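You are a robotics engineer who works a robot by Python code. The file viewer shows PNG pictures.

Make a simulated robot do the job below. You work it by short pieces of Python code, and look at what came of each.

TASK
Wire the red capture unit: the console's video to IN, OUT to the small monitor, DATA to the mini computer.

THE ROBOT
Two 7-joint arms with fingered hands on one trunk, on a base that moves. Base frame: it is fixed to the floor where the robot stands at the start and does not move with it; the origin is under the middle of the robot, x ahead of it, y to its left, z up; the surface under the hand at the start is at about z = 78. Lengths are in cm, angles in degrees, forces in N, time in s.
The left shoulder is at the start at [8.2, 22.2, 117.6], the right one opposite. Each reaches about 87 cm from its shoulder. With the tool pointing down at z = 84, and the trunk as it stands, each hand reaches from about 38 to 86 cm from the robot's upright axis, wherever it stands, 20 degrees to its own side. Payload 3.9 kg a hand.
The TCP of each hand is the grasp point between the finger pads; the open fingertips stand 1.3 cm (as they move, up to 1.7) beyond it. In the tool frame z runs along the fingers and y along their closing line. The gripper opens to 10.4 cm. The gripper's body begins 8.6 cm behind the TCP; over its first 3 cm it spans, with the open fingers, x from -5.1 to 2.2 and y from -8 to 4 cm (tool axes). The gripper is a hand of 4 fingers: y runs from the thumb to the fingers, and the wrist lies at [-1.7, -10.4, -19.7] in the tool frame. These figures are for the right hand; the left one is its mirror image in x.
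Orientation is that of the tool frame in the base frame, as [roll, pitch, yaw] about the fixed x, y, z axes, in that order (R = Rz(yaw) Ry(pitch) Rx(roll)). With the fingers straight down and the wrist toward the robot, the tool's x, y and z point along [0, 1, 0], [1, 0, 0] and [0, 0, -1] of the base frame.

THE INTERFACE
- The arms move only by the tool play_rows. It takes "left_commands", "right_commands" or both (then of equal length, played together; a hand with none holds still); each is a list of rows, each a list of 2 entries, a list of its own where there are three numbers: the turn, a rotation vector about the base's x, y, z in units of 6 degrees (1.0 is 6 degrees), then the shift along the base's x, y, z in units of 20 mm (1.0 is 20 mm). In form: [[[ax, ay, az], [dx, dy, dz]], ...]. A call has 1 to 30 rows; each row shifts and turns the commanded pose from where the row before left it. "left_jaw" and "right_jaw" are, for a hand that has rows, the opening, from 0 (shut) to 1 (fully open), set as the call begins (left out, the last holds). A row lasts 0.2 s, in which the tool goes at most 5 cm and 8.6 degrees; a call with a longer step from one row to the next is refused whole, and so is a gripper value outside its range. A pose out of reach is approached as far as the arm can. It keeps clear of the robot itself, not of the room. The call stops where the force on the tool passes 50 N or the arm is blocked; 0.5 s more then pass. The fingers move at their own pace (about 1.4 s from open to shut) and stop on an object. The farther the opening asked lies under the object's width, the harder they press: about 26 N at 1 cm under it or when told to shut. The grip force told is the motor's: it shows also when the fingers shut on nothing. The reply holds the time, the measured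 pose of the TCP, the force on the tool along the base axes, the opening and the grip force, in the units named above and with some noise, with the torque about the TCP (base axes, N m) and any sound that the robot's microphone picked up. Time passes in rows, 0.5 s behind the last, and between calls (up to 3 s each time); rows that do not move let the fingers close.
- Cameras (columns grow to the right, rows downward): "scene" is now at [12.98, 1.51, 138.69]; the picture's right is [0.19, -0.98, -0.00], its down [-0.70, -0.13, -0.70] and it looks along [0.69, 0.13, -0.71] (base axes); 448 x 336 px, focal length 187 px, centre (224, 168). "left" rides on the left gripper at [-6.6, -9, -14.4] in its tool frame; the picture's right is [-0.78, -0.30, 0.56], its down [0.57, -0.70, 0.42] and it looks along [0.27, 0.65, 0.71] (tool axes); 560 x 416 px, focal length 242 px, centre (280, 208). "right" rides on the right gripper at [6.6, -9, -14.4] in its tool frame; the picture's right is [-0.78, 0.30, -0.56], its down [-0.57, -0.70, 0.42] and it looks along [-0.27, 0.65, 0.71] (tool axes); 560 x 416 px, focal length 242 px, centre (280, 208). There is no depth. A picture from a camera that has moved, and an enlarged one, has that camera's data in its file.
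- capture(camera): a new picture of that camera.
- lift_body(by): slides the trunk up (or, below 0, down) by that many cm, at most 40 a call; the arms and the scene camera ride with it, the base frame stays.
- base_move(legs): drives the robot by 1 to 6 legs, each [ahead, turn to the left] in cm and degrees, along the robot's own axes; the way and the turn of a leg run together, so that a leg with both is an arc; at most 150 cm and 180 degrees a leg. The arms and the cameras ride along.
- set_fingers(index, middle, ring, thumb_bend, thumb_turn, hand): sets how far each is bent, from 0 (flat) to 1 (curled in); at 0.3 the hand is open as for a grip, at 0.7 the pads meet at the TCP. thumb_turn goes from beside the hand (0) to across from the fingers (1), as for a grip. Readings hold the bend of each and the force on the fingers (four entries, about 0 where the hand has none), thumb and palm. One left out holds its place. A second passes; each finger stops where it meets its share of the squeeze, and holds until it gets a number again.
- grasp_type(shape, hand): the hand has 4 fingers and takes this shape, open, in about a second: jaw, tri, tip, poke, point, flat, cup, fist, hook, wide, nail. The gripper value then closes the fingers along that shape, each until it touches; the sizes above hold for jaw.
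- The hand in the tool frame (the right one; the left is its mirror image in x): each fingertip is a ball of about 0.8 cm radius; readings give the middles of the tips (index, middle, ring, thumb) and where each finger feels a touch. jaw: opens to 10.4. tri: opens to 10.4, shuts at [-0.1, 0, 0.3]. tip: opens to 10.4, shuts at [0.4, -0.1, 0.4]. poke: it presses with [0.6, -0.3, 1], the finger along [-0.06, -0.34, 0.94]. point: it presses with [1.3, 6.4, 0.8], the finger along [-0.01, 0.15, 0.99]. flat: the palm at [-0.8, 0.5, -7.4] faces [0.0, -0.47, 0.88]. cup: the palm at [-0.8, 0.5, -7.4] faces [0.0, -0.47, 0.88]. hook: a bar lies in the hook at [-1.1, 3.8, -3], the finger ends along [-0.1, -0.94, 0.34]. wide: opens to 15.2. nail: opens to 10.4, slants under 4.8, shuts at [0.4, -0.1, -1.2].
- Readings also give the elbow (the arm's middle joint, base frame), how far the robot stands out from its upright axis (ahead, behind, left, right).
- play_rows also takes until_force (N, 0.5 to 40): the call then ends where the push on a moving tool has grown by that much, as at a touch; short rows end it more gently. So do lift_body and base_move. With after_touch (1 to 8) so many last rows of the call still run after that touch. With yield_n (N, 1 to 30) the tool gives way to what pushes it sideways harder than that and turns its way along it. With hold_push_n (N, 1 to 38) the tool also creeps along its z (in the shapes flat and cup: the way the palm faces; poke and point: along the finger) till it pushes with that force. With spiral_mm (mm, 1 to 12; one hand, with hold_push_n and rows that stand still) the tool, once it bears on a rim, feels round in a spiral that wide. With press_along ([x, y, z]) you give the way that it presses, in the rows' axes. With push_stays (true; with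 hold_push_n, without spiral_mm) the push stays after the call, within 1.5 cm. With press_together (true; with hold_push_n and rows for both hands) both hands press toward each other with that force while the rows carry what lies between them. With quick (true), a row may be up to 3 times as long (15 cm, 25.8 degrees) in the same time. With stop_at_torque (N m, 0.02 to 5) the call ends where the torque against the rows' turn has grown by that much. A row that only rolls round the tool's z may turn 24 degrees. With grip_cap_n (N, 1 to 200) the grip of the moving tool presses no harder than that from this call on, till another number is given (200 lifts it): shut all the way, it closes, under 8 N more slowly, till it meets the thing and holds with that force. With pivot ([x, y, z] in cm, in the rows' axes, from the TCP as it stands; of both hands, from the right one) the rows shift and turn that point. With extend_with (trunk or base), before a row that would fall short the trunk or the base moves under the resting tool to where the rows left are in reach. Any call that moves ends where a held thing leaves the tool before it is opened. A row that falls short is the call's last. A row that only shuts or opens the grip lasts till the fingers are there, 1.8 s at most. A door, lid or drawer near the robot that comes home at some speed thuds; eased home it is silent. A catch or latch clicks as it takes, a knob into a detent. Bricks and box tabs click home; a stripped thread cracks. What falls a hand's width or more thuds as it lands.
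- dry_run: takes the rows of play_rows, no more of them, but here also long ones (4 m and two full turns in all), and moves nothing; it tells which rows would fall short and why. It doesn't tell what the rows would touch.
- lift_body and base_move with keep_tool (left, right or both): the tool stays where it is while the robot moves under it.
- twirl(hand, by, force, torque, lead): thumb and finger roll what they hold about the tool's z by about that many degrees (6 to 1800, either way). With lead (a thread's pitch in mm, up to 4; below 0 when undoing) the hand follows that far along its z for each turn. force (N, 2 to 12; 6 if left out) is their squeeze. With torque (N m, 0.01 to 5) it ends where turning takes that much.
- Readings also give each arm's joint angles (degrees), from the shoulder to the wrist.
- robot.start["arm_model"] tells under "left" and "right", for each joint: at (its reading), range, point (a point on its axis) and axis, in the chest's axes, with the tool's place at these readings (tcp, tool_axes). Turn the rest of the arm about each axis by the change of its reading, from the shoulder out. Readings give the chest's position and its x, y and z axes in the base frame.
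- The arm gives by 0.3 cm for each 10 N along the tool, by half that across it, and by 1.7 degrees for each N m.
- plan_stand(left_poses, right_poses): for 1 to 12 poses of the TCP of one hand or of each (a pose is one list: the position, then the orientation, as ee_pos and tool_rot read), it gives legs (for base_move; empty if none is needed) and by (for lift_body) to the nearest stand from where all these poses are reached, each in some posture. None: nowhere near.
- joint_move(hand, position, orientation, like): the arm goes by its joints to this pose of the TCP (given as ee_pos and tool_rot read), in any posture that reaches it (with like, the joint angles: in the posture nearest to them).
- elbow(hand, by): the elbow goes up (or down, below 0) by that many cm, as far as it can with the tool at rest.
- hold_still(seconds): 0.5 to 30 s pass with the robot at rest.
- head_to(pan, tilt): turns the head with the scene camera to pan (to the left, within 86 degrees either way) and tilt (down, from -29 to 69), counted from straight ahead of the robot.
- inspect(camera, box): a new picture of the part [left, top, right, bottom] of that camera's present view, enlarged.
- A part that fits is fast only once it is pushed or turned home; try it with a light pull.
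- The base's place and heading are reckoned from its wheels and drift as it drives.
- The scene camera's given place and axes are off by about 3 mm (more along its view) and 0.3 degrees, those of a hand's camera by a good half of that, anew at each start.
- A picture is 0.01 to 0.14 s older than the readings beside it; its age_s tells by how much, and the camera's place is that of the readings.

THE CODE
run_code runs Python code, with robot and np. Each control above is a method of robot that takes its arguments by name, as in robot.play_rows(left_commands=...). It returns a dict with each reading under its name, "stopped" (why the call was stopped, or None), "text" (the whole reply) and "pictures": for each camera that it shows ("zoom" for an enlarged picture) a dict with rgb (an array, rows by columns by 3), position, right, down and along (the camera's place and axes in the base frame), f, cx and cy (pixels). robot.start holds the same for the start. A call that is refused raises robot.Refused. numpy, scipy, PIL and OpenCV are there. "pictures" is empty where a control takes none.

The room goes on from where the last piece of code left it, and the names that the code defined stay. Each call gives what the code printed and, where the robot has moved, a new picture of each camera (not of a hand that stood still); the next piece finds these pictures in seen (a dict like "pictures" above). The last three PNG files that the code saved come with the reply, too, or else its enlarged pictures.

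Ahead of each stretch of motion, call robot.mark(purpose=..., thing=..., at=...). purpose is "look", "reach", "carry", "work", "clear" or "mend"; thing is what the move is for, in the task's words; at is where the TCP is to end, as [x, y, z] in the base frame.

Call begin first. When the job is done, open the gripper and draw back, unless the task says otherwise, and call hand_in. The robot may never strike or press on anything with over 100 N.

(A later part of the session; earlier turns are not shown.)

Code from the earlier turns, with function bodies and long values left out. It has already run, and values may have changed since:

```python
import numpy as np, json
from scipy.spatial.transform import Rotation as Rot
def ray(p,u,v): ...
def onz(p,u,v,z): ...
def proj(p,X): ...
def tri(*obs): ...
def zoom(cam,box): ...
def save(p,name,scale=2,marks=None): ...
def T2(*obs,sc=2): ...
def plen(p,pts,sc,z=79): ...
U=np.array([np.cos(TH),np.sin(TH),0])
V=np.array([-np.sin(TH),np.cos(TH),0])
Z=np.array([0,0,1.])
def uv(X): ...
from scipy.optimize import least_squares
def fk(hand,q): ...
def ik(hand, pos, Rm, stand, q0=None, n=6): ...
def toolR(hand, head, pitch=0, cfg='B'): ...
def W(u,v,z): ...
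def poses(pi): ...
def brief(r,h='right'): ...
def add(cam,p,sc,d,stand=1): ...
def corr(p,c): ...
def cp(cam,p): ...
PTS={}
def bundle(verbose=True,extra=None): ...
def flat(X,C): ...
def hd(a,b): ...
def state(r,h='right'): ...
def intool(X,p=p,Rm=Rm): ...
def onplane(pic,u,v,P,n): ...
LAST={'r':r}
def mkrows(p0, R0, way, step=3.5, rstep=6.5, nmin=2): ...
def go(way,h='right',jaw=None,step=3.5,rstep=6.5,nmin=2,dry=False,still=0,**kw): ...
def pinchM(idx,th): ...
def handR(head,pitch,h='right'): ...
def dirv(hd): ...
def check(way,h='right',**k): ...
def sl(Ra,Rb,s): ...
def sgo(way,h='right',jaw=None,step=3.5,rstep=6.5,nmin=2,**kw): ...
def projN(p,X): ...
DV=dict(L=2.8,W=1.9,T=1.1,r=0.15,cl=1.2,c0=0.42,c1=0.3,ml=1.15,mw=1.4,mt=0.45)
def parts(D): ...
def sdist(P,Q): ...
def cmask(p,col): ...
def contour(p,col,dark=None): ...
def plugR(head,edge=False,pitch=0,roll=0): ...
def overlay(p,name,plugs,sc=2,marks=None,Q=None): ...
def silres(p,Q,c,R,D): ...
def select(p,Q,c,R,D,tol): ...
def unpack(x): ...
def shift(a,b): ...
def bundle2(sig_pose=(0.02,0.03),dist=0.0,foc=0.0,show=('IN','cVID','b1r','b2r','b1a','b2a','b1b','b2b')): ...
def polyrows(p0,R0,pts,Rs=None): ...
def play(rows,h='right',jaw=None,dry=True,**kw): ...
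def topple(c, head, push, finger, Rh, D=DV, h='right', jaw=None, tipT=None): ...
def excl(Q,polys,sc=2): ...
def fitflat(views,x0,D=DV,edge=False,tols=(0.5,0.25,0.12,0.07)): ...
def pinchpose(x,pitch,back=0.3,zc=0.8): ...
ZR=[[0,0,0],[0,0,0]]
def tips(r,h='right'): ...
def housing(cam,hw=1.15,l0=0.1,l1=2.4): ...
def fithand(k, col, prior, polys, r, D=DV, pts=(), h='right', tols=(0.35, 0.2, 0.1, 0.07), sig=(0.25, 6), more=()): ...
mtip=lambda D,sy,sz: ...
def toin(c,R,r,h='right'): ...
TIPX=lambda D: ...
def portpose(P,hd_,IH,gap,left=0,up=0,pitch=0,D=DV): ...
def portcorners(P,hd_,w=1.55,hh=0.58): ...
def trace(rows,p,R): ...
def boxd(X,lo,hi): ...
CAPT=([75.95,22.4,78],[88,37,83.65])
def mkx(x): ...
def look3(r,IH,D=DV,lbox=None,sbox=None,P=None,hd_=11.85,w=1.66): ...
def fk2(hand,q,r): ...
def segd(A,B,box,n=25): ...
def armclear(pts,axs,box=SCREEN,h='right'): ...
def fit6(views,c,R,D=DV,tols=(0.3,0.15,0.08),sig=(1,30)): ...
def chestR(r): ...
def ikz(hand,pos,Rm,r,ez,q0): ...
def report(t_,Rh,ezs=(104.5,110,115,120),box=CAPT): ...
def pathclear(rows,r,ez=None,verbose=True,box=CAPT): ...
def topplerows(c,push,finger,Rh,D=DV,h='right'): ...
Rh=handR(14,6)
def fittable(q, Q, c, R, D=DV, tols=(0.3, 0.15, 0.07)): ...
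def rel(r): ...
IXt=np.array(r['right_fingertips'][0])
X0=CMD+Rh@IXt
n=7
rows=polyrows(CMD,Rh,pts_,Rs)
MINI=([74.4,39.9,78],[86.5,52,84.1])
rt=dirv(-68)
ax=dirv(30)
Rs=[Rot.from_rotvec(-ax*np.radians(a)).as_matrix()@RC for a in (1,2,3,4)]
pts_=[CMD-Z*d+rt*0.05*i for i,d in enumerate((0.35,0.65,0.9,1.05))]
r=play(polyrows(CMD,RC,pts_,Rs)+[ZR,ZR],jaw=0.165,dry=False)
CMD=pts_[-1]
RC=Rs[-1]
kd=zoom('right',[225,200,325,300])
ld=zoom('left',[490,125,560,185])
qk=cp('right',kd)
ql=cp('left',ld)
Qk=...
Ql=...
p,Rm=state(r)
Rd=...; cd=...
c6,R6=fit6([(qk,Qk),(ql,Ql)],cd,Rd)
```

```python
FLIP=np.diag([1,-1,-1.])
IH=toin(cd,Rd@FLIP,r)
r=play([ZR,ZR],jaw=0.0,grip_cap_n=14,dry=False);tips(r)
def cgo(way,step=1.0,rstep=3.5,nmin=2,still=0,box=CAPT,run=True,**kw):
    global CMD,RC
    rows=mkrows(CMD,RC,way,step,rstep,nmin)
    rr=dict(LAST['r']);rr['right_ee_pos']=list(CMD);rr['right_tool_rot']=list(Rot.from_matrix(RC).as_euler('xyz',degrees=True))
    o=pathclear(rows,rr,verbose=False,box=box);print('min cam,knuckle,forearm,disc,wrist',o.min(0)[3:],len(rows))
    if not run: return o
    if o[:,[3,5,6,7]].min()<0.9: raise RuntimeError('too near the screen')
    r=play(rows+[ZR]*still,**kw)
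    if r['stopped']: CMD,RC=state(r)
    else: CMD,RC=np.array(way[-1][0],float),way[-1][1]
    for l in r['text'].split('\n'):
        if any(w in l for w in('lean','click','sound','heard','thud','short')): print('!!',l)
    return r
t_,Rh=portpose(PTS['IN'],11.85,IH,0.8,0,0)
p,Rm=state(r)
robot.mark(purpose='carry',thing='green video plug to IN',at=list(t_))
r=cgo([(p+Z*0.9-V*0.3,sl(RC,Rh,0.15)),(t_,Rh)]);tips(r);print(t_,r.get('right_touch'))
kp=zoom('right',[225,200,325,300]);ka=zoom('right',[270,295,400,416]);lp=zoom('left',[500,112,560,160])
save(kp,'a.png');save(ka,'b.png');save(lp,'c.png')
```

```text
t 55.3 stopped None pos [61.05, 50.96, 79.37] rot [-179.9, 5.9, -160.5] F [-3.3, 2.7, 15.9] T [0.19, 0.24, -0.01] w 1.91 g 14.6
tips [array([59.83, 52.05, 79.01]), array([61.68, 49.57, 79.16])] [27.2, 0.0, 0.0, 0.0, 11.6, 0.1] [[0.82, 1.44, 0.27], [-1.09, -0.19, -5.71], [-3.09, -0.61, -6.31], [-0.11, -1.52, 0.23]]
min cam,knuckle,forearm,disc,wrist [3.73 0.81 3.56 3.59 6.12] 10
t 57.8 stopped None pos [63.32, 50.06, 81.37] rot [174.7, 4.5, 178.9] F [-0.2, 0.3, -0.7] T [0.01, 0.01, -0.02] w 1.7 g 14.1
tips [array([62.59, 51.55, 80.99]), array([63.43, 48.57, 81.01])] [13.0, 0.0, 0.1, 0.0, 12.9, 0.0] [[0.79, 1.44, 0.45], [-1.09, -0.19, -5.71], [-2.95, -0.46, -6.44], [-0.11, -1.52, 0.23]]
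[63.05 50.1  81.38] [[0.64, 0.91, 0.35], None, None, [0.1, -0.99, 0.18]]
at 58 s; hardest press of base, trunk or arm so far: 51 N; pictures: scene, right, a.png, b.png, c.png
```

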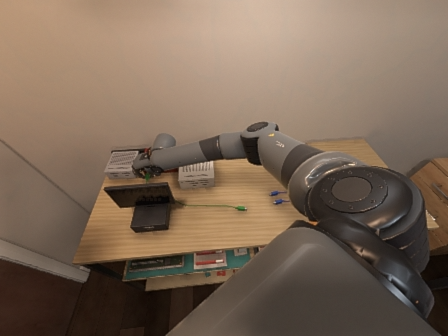

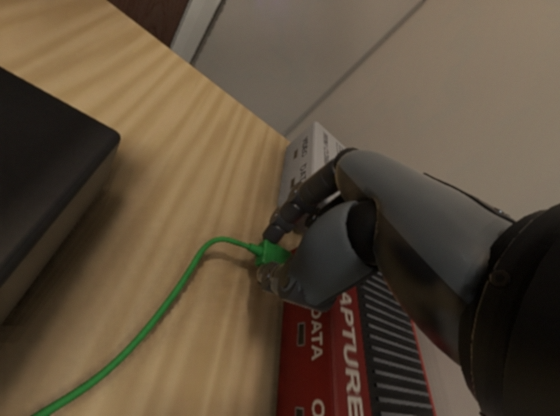

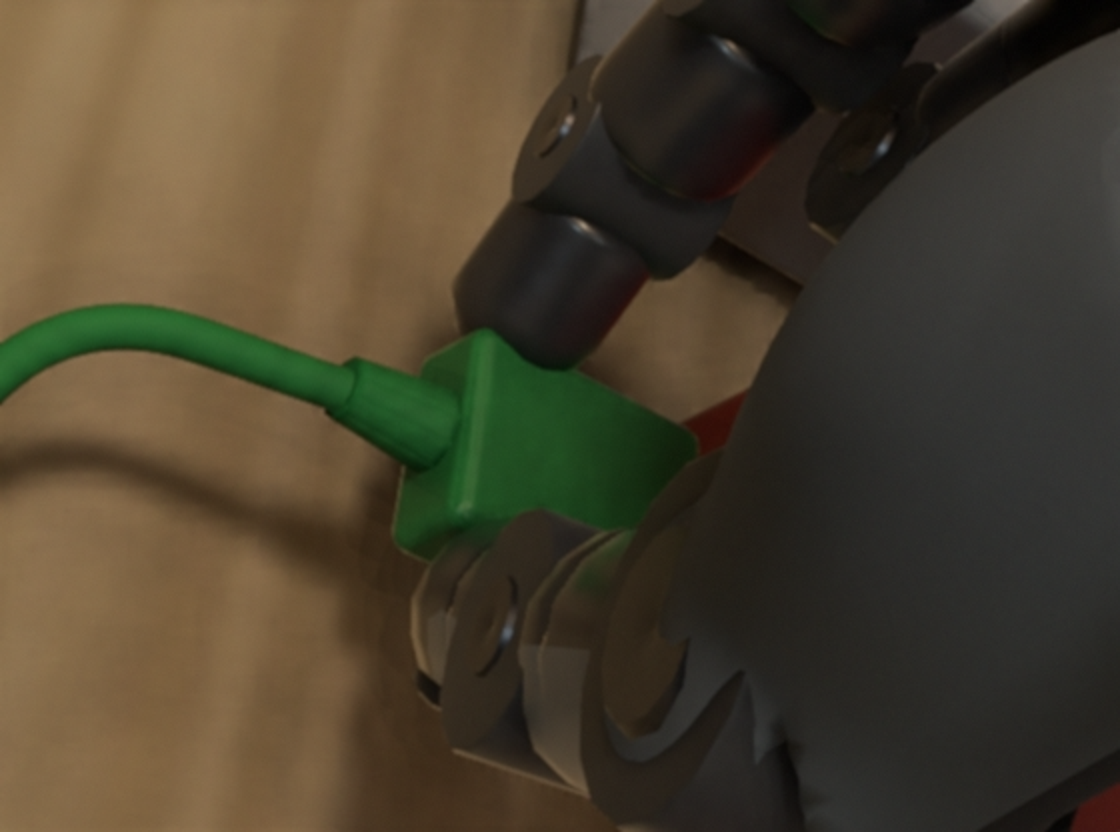

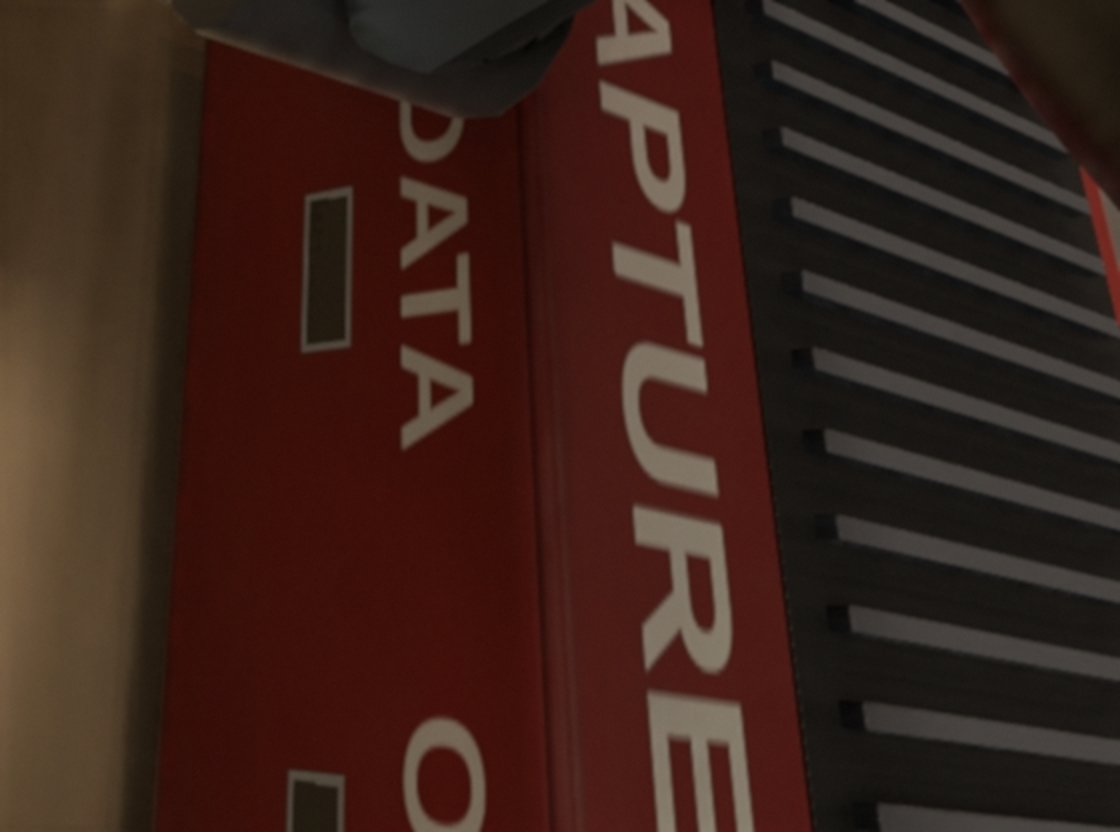

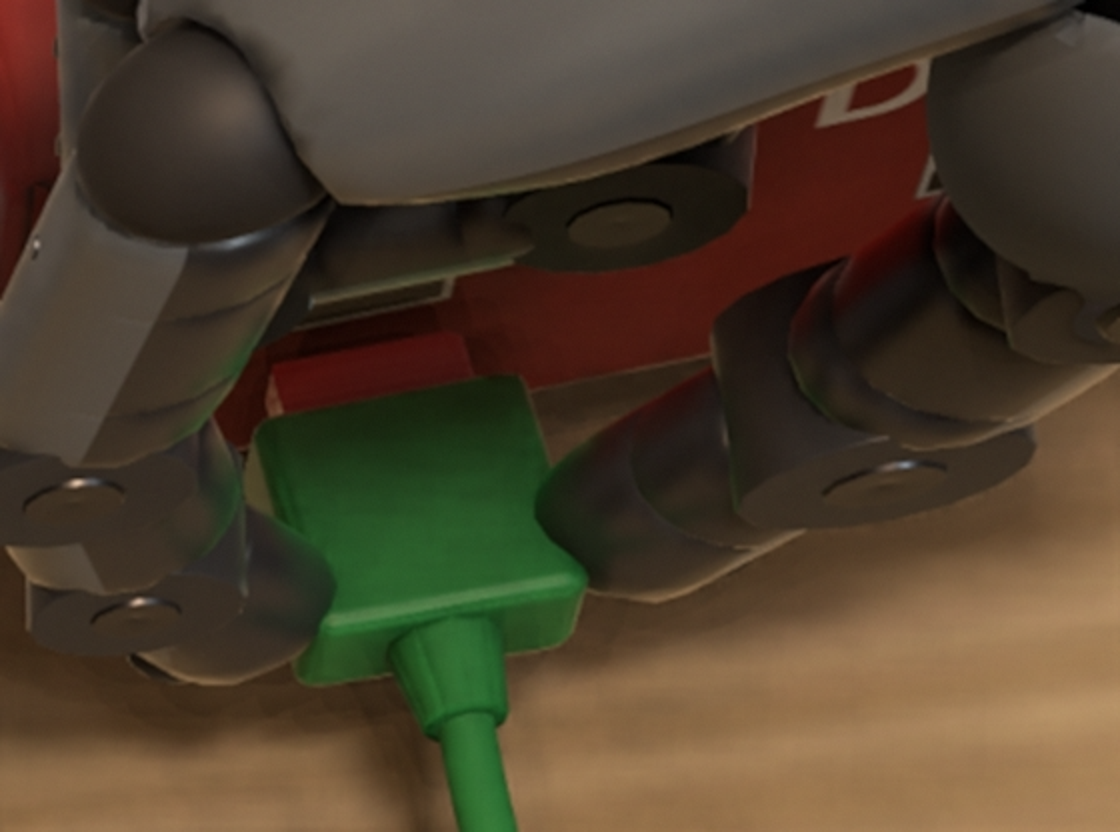

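```python
PW={'IN':1.66,'OUT':1.66,'DATA':1.47,'cVID':1.66,'cDATA':1.47,'mVID':1.66,'mDATA':1.47,'MON':1.66}
PH={'IN':11.85,'OUT':11.85,'DATA':11.85,'cVID':11.9,'cDATA':11.9,'mVID':9.6,'mDATA':9.6,'MON':12.6}
def pcn(n): return portcorners(PTS[n],PH[n],PW[n],0.71)  # TL,TR,BR,BL
def register(cam,obs,sig=(0.15,0.15)):
    # obs: [(pic,X,u,v)] -> world correction applied to pictures of this standstill
    def app(q,x):
        q=dict(q);Rr=Rot.from_rotvec(np.radians(x[3:])).as_matrix();q['position']=q['position']+x[:3]
        for a in('right','down','along'): q[a]=Rr@q[a]
        return q
    def f(x):
        res=[x/np.repeat(sig,3)]
        for pic,X,u,v in obs:
            q=app(cp(cam,pic),x);res.append((proj(q,X)-[u,v])*((X-q['position'])@q['along'])/q['f']/0.02)
        return np.concatenate(res)
    s=least_squares(f,np.zeros(6));print(cam,'reg',s.x,'res',np.round(s.fun[6:],1))
    return lambda pic:app(cp(cam,pic),s.x)
def O(pic,X,u,v,sc=2): return (pic,X,u/sc,v/sc)
D_=pcn('DATA');O_=pcn('OUT');I_=pcn('IN')
fr=register('right',[O(ka,D_[3],305,194),O(ka,D_[0],353,185),O(ka,D_[1],350,348),O(ka,D_[2],301,353),O(ka,O_[3],287,770),O(ka,O_[0],345,775)])
fl=register('left',[O(lp,I_[2],452,298),O(lp,D_[3],919,198)])
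Qk=excl(contour(kp,'green'),[[(500,300),(620,280),(600,364),(560,376),(505,348)],[(420,572),(445,535),(535,500),(635,515),(690,455),(760,440),(760,760),(400,760)]])
Ql=excl(contour(lp,'green'),[[(0,300),(250,300),(250,440),(275,495),(345,560),(330,630),(295,665),(0,700)],[(530,490),(560,440),(800,300),(800,600),(590,572)],[(0,0),(1120,0),(1120,360),(0,360)]])
p,Rm=state(r)
c6,R6=fit6([(fr(kp),Qk),(fl(lp),Ql)],p+Rm@IH[0],Rm@IH[1])
def tiperr(c,R,n,D=DV):
    t=c+R[:,0]*TIPX(D)-PTS[n];e=np.array([t@dirv(PH[n]),t@dirv(PH[n]+90),t[2]]);print('tip ahead,left,up',e);return e
e=tiperr(c6,R6,'IN')
for i in (0,3): print('tip in plug',R6.T@(p+Rm@np.array(r['right_fingertips'][i])-c6))
overlay(fr(kp),'a.png',[(c6,R6,DV)],Q=Qk,marks=I_);overlay(fl(lp),'b.png',[(c6,R6,DV)],Q=Ql,marks=I_)
```

```text
right reg [-0.06 -0.2   0.01 -0.05  0.01 -0.04] res [ 0.1  0.4 -0.2 -0.1  0.3 -0.7 -0.2 -0.2  0.2  0.  -0.4  0.5]
left reg [ 0.08 -0.02 -0.01  0.01 -0.06 -0.02] res [ 0.6 -0.6 -0.6  0.5]
dx [-0.    0.07 -0.2   0.96  1.01  0.04] sd [0.01 0.01 0.01 0.77 0.38 0.19] c [63.52 50.15 80.64] hpr [11.55 -0.99  0.97] lowest 80.0751033525731
tip ahead,left,up [-0.54 -0.04 -0.25]
tip in plug [-0.64  1.57  0.32]
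tip in plug [-0.41 -1.52  0.39]
at 58 s; hardest press of base, trunk or arm so far: 51 N; pictures: a.png, b.png
```

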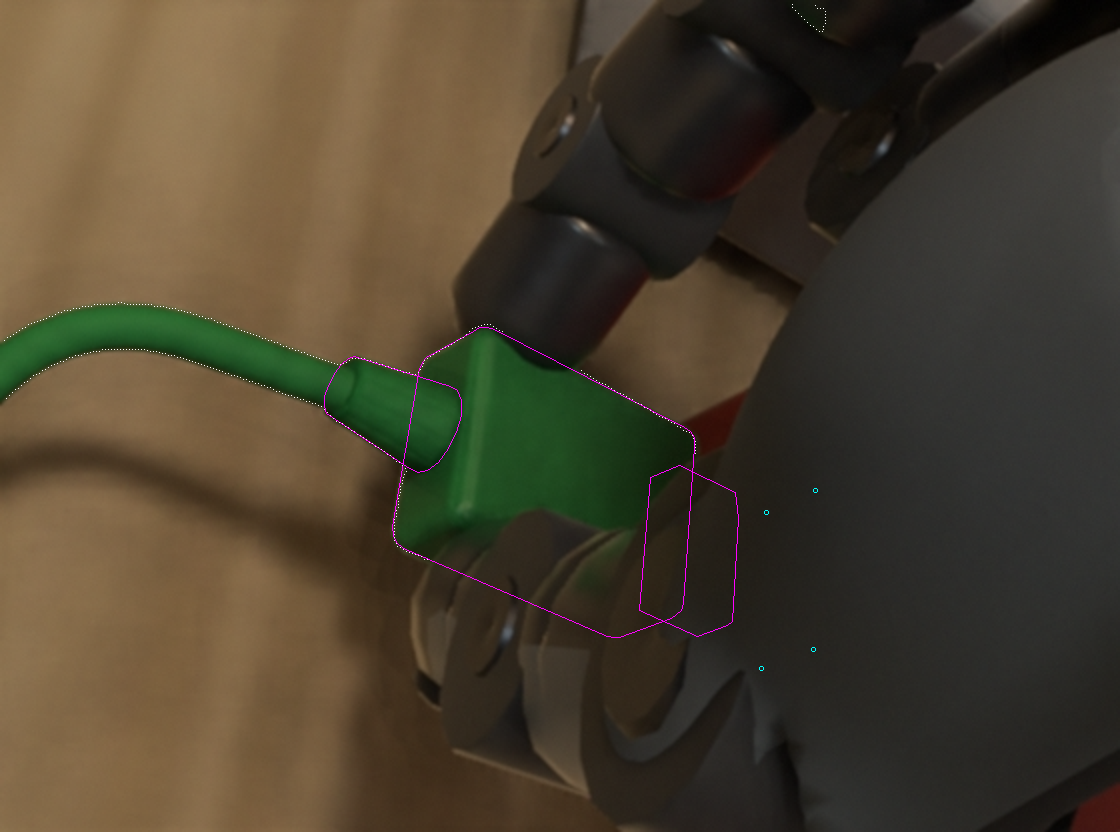

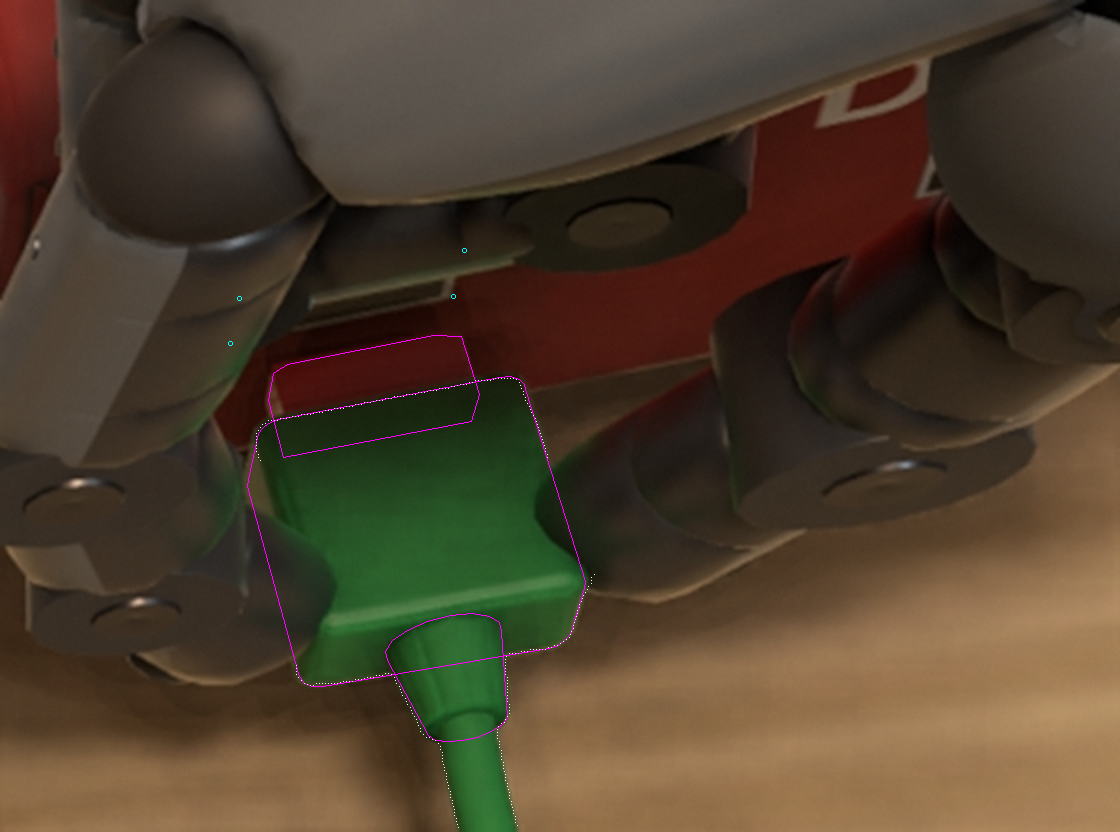

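```python
d=dirv(11.85);lf=dirv(101.85)
pA=state(r)[0]
robot.mark(purpose='work',thing='green video plug into IN',at=list(pA+d*1.45+Z*0.22))
rows=[[[0,0,0],list((Z*0.22+lf*0.04+d*0.1)/2)]]+[[[0,0,0],list(d*0.15/2)]]*10
r=play(rows,until_force=6)
def moved(r,pA=None,hd_=None):
    pA=globals()['pA'] if pA is None else pA
    x=state(r)[0]-pA;F=np.array(r.get('right_mean force') or r['right_force']);print('moved',np.array([x@d,x@lf,x[2]]),'F',np.array([F@d,F@lf,F[2]]),r['right_finger forces'],[l for l in r['text'].split('\n') if any(w in l for w in('lean','click','sound','heard','thud','spiral','went'))])
moved(r)
kp=zoom('right',[225,200,325,300]);lp=zoom('left',[500,112,560,160]);save(kp,'a.png');save(lp,'c.png')
```

```text
t 60.5 stopped stopped in row 11 (right hand): the force on the tool changed by as much as was asked; the commanded pose now lies on the row's line, as far along as the tool got pos [64.1, 50.42, 81.78] rot [174.7, 4.4, 178.9] F [-2.0, 0.5, -0.3] T [-0.04, 0.01, 0.02] w 1.7 g 13.5
moved [0.84 0.19 0.41] F [-1.85  0.9  -0.3 ] [13.5, 0.0, 0.1, 0.1, 13.0, 0.0] []
at 60 s; hardest press of base, trunk or arm so far: 51 N; pictures: scene, right, a.png, c.png
```

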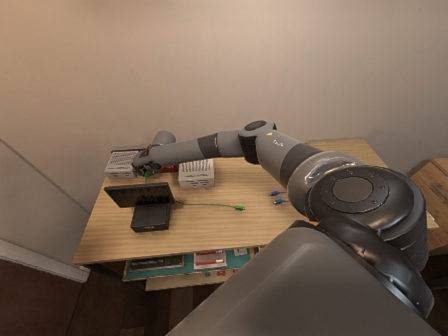

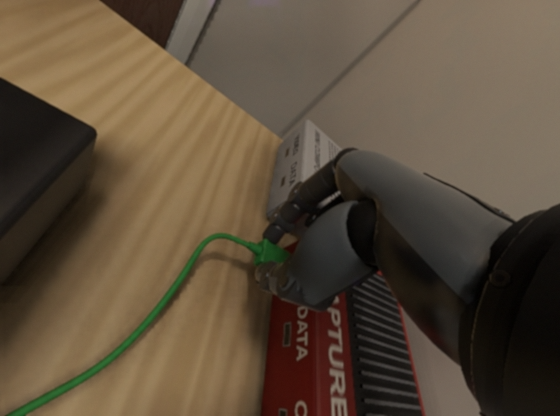

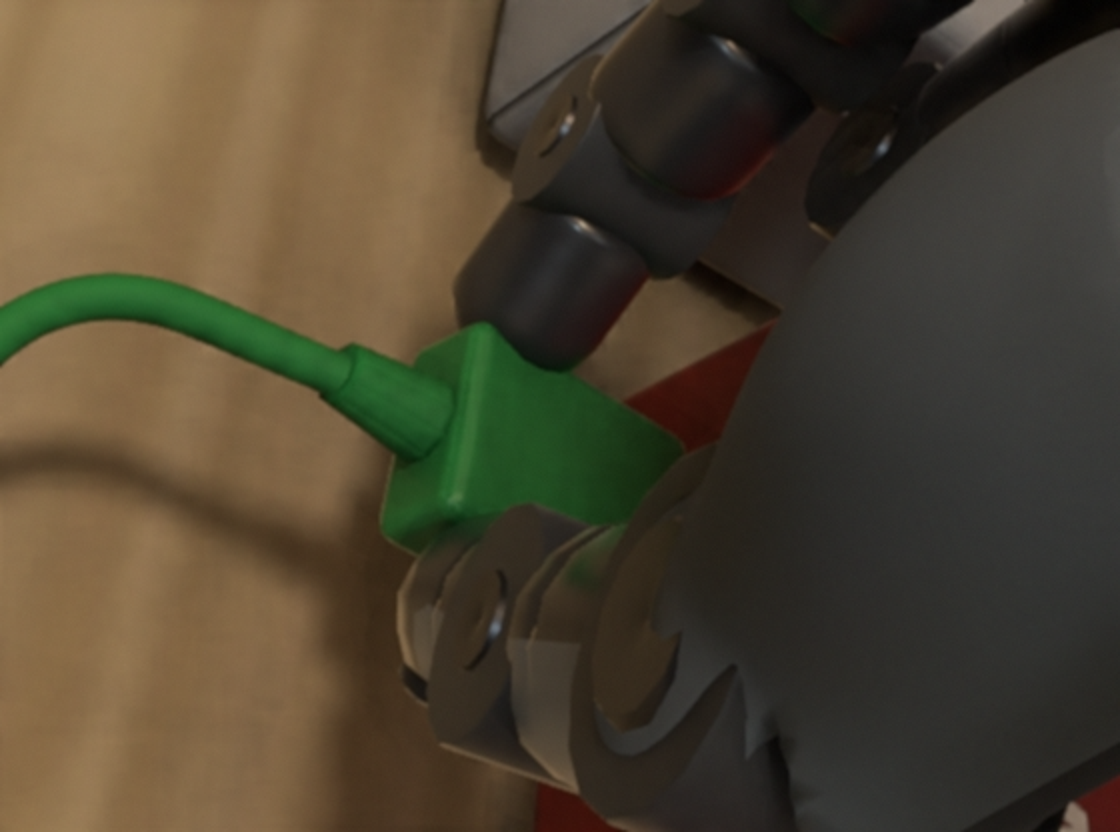

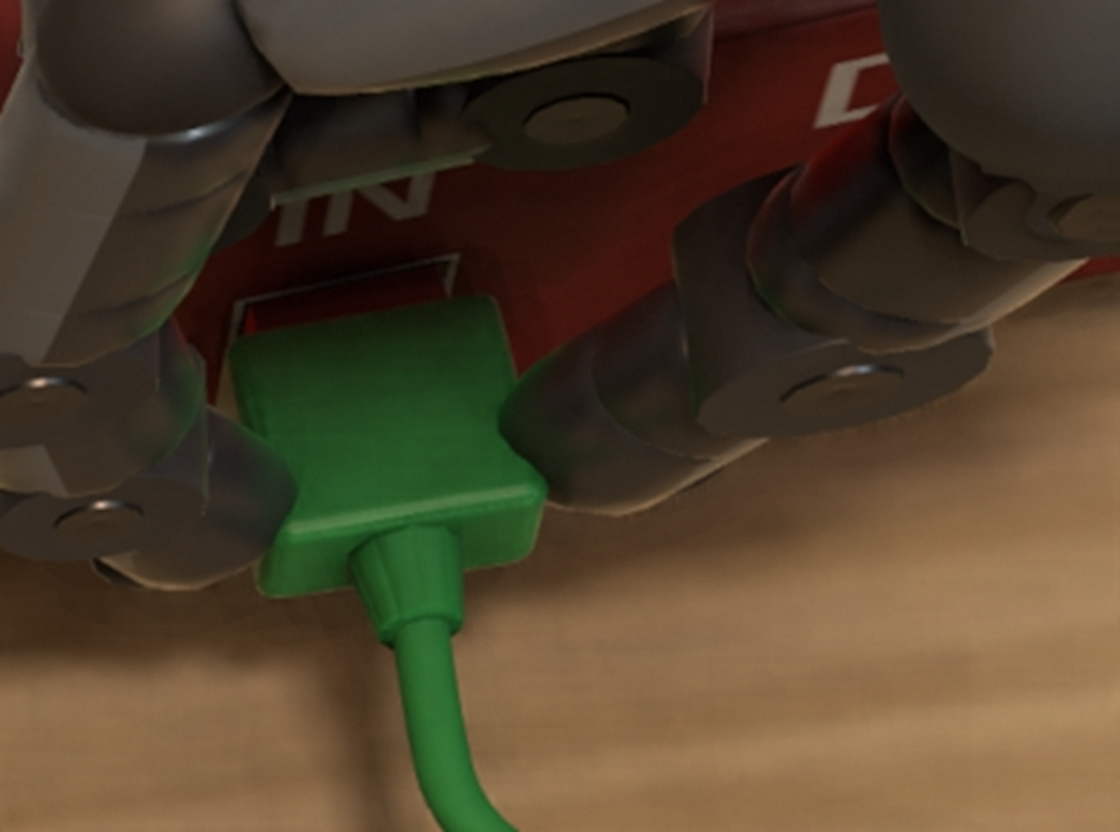

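```python
ka=zoom('right',[260,295,390,416]);save(ka,'b.png')
def findport(q,n,pic,thr=None):
    # refine the rim's 4 corners by matching a drawn rim to the picture (image shift only)
    C=projN(q,pcn(n));g=np.asarray(pic['rgb']).astype(np.float32);g=g[...,1]+g[...,2]
    Ci=projN(q,portcorners(PTS[n],PH[n],PW[n]-0.07,0.64))
    t=np.linspace(0,1,25)[:,None];rim=np.concatenate([Ci[i]+(Ci[(i+1)%4]-Ci[i])*t for i in range(4)])
    Cin=projN(q,portcorners(PTS[n],PH[n],PW[n]-0.26,0.45));inn=np.concatenate([Cin[i]+(Cin[(i+1)%4]-Cin[i])*t for i in range(4)])
    from scipy.ndimage import map_coordinates,gaussian_filter
    g=gaussian_filter(g,0.6);S=lambda P:map_coordinates(g,[P[:,1]-.5,P[:,0]-.5],order=1,mode='nearest')
    rad=0.45*q['f']/((PTS[n]-q['position'])@q['along']);best=None
    for rng,st,c0 in((rad,1.0,None),(1.2,0.2,1)):
        c=np.zeros(2) if c0 is None else best[1];best=None
        for du in np.arange(-rng,rng+1e-6,st):
            for dv in np.arange(-rng,rng+1e-6,st):
                sh=c+[du,dv];sc=np.mean(np.minimum(S(rim+sh)-S(inn+sh),120))
                if best is None or sc>best[0]: best=(sc,sh)
    print(n,'score %.0f'%best[0],'shift',best[1]);return [(pic,X,*(c+best[1])) for X,c in zip(pcn(n),C)]
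fr=register('right',findport(cp('right',ka),'DATA',ka))
fl=register('left',[O(lp,I_[0],237,301),O(lp,I_[1],460,254)])
Qk=excl(contour(kp,'green'),[[(500,300),(620,280),(600,364),(560,378),(505,348)],[(410,565),(435,530),(525,495),(625,510),(680,452),(760,440),(760,760),(400,760)]])
Ql=excl(contour(lp,'green'),[[(0,300),(225,300),(232,400),(305,470),(290,530),(255,570),(0,700)],[(490,410),(520,370),(800,300),(800,600),(548,482)],[(0,0),(1120,0),(1120,280),(0,280)]])
p,Rm=state(r)
c7,R7=fit6([(fr(kp),Qk),(fl(lp),Ql)],c6+(p-pA),R6);e=tiperr(c7,R7,'IN')
overlay(fr(kp),'a.png',[(c7,R7,DV)],Q=Qk,marks=I_);overlay(fl(lp),'c.png',[(c7,R7,DV)],Q=Ql,marks=I_)
```

```text
DATA score 72 shift [-0.42 -0.02]
right reg [ 0.01  0.    0.    0.   -0.   -0.  ] res [ 0.  0. -0. -0. -0. -0.  0.  0.]
left reg [ 0.04  0.09  0.06  0.06 -0.07  0.07] res [-0.5  0.3  0.4 -0.3]
dx [ 0.   -0.09 -0.03 -1.17  2.96 -2.18] sd [0.01 0.01 0.01 0.72 0.35 0.19] c [64.31 50.42 81.02] hpr [ 9.35 -4.11  0.35] lowest 80.39922750648441
tip ahead,left,up [ 0.28 -0.02  0.  ]
at 60 s; hardest press of base, trunk or arm so far: 51 N; pictures: b.png, a.png, c.png
```

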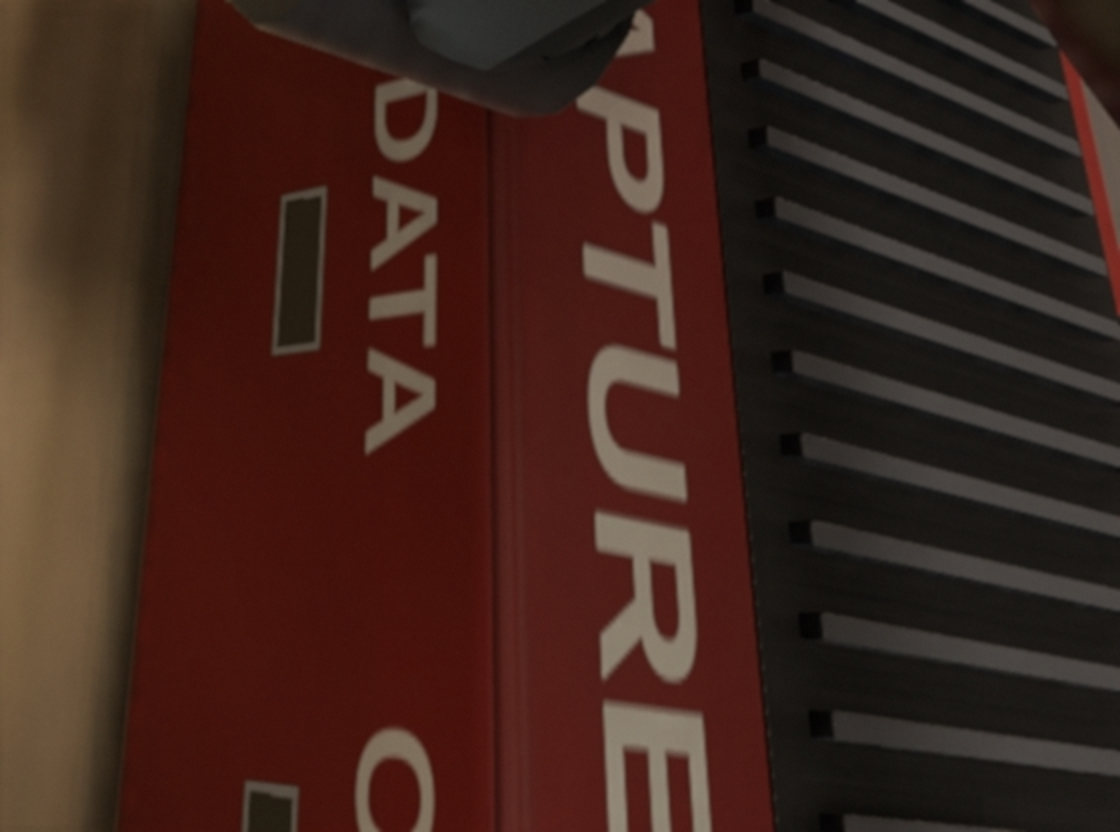

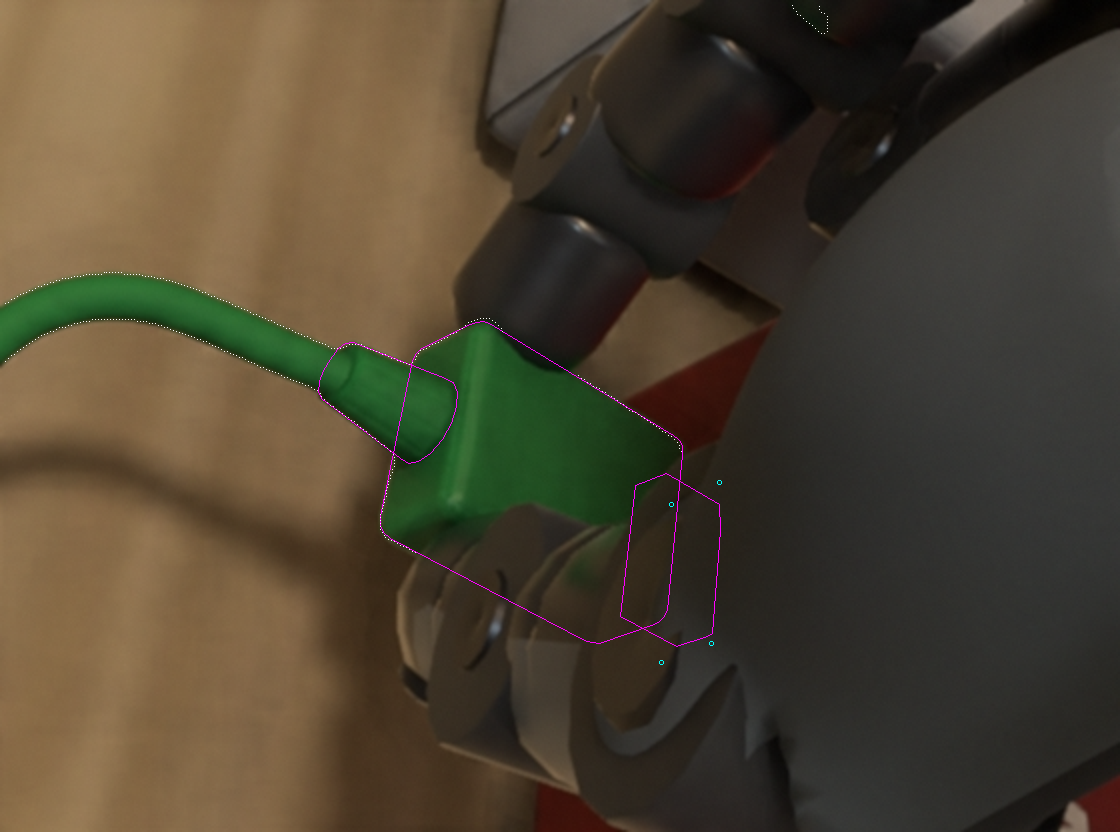

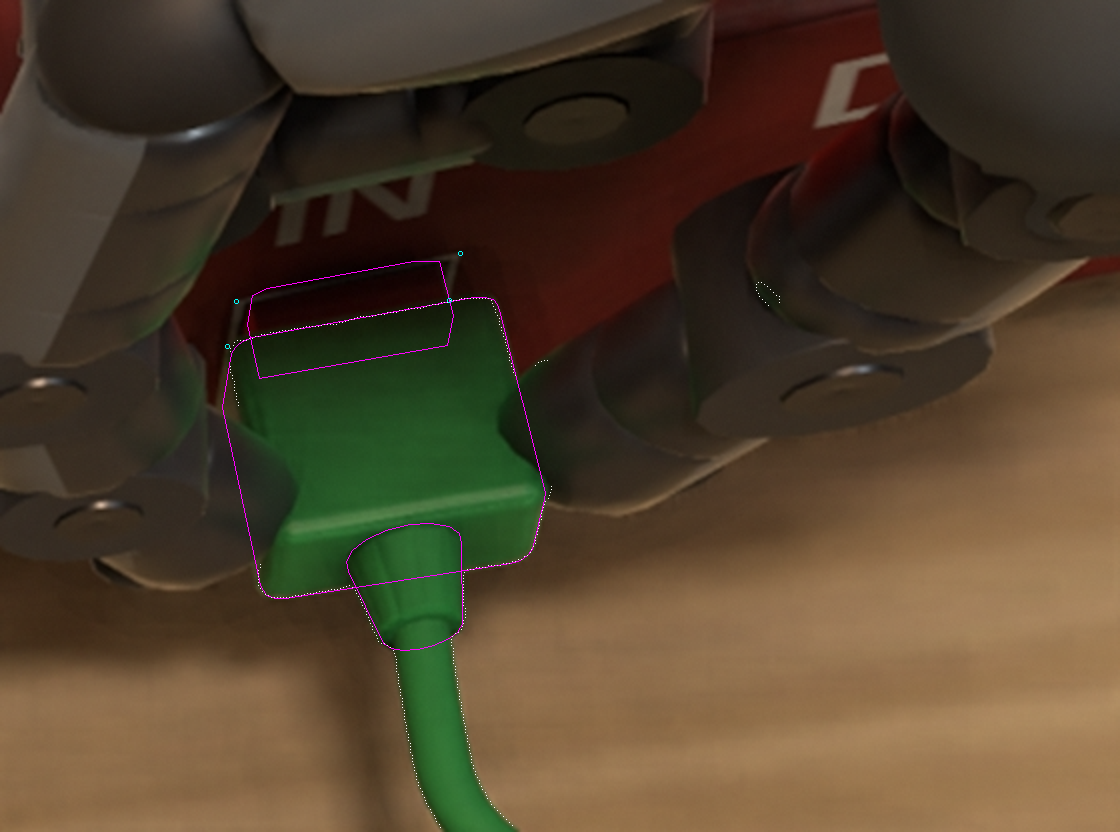

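```python
pA=state(r)[0]
rows=[[[0,0,0],list((-Z*0.2-lf*0.1)/2)],ZR]+[[[0,0,0],list((d*0.15-Z*0.02-lf*0.015)/2)]]*14
r=play(rows,until_force=13,jaw=0.0,grip_cap_n=20);moved(r);tips(r);print(r['text'][-400:])
kp=zoom('right',[225,200,325,300]);lp=zoom('left',[500,112,560,160]);save(kp,'a.png');save(lp,'c.png')
```

```text
t 63.8 stopped stopped in row 14 (right hand): the force on the tool changed by as much as was asked; the commanded pose now lies on the row's line, as far along as the tool got pos [64.99, 50.47, 81.51] rot [174.5, 4.1, 179.4] F [-4.8, -1.0, 1.7] T [-0.01, 0.03, -0.01] w 1.7 g 19.2
moved [ 0.88 -0.13 -0.27] F [-4.9   0.01  1.7 ] [19.1, 0.0, 0.0, 0.0, 18.9, 0.0] ['heard: snap']
tips [array([64.24, 51.9 , 81.2 ]), array([64.88, 48.94, 81.23])] [19.1, 0.0, 0.0, 0.0, 18.9, 0.0] [[0.79, 1.39, 0.39], [-1.09, -0.19, -5.71], [-2.95, -0.46, -6.44], [0.11, -1.55, 0.12]]
6]
chest position: [7.17, 7.11, 124.05]
chest axes: [[0.7156, 0.6985, 0.0009], [-0.6985, 0.7156, -0.0005], [-0.001, -0.0003, 1.0]]
head pan, tilt: [-37.9, 50.0]
heard: snap
hardest press of base, trunk or arm so far: 51 N
stops so far: 1
stopped in row 14 (right hand): the force on the tool changed by as much as was asked; the commanded pose now lies on the row's line, as far along as the tool got
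at 64 s; hardest press of base, trunk or arm so far: 51 N; pictures: scene, right, a.png, c.png
```

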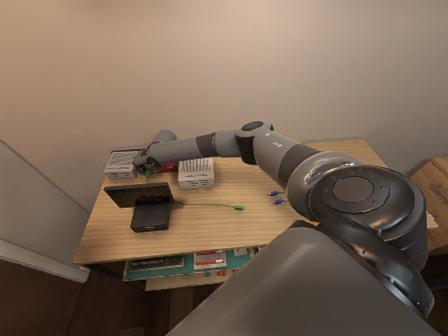

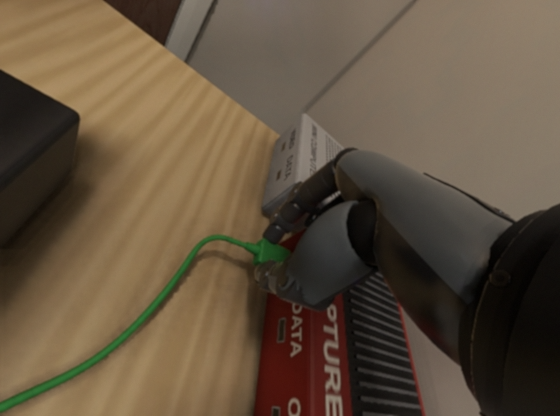

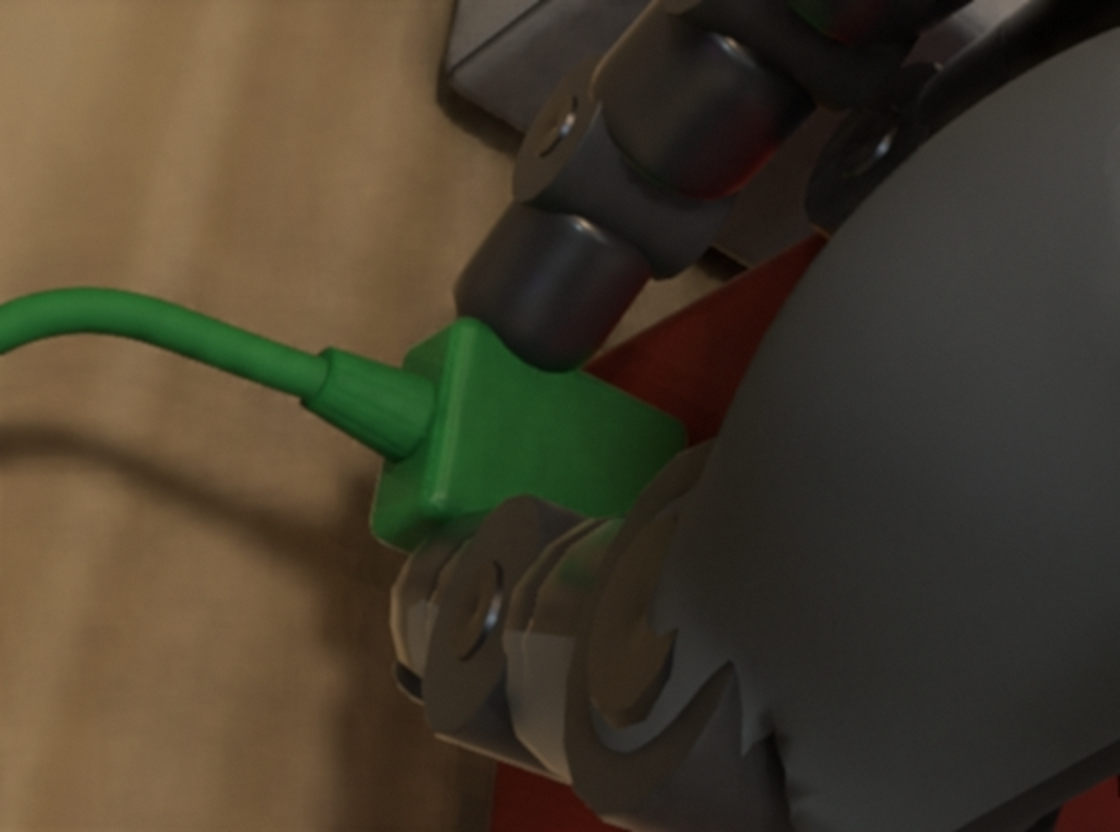

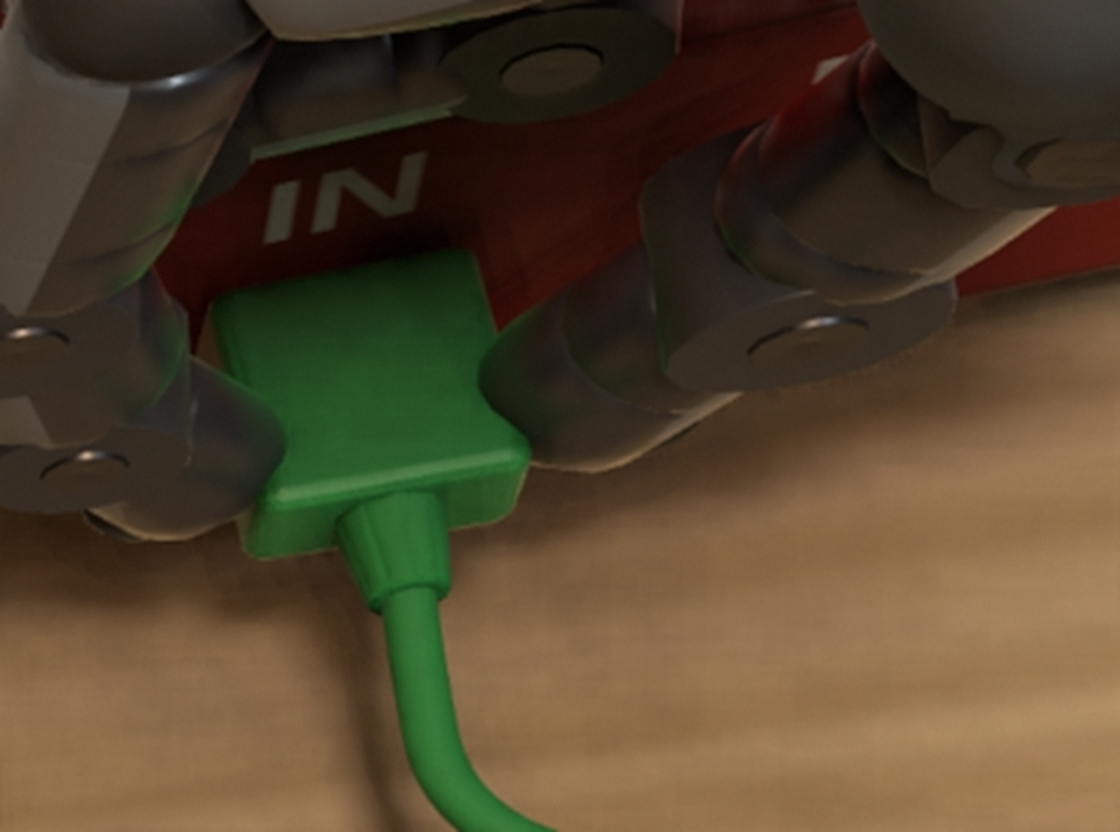

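```python
pA=state(r)[0]
r=play([[[0,0,0],list(-d*0.2/2+Z*0.02)]]*3+[ZR,ZR,ZR],dry=False);moved(r)
lp2=zoom('left',[500,112,560,160]);save(lp2,'c.png')
```

```text
t 65.2 stopped None pos [64.77, 50.22, 81.59] rot [174.5, 4.3, 179.0] F [3.5, 0.1, 0.0] T [0.02, 0.0, -0.01] w 1.71 g 19.7
moved [-0.27 -0.2   0.08] F [ 2.39 -0.03  0.45] [17.1, 0.1, 0.0, 0.1, 17.3, 0.1] []
at 65 s; hardest press of base, trunk or arm so far: 51 N; pictures: scene, c.png
```

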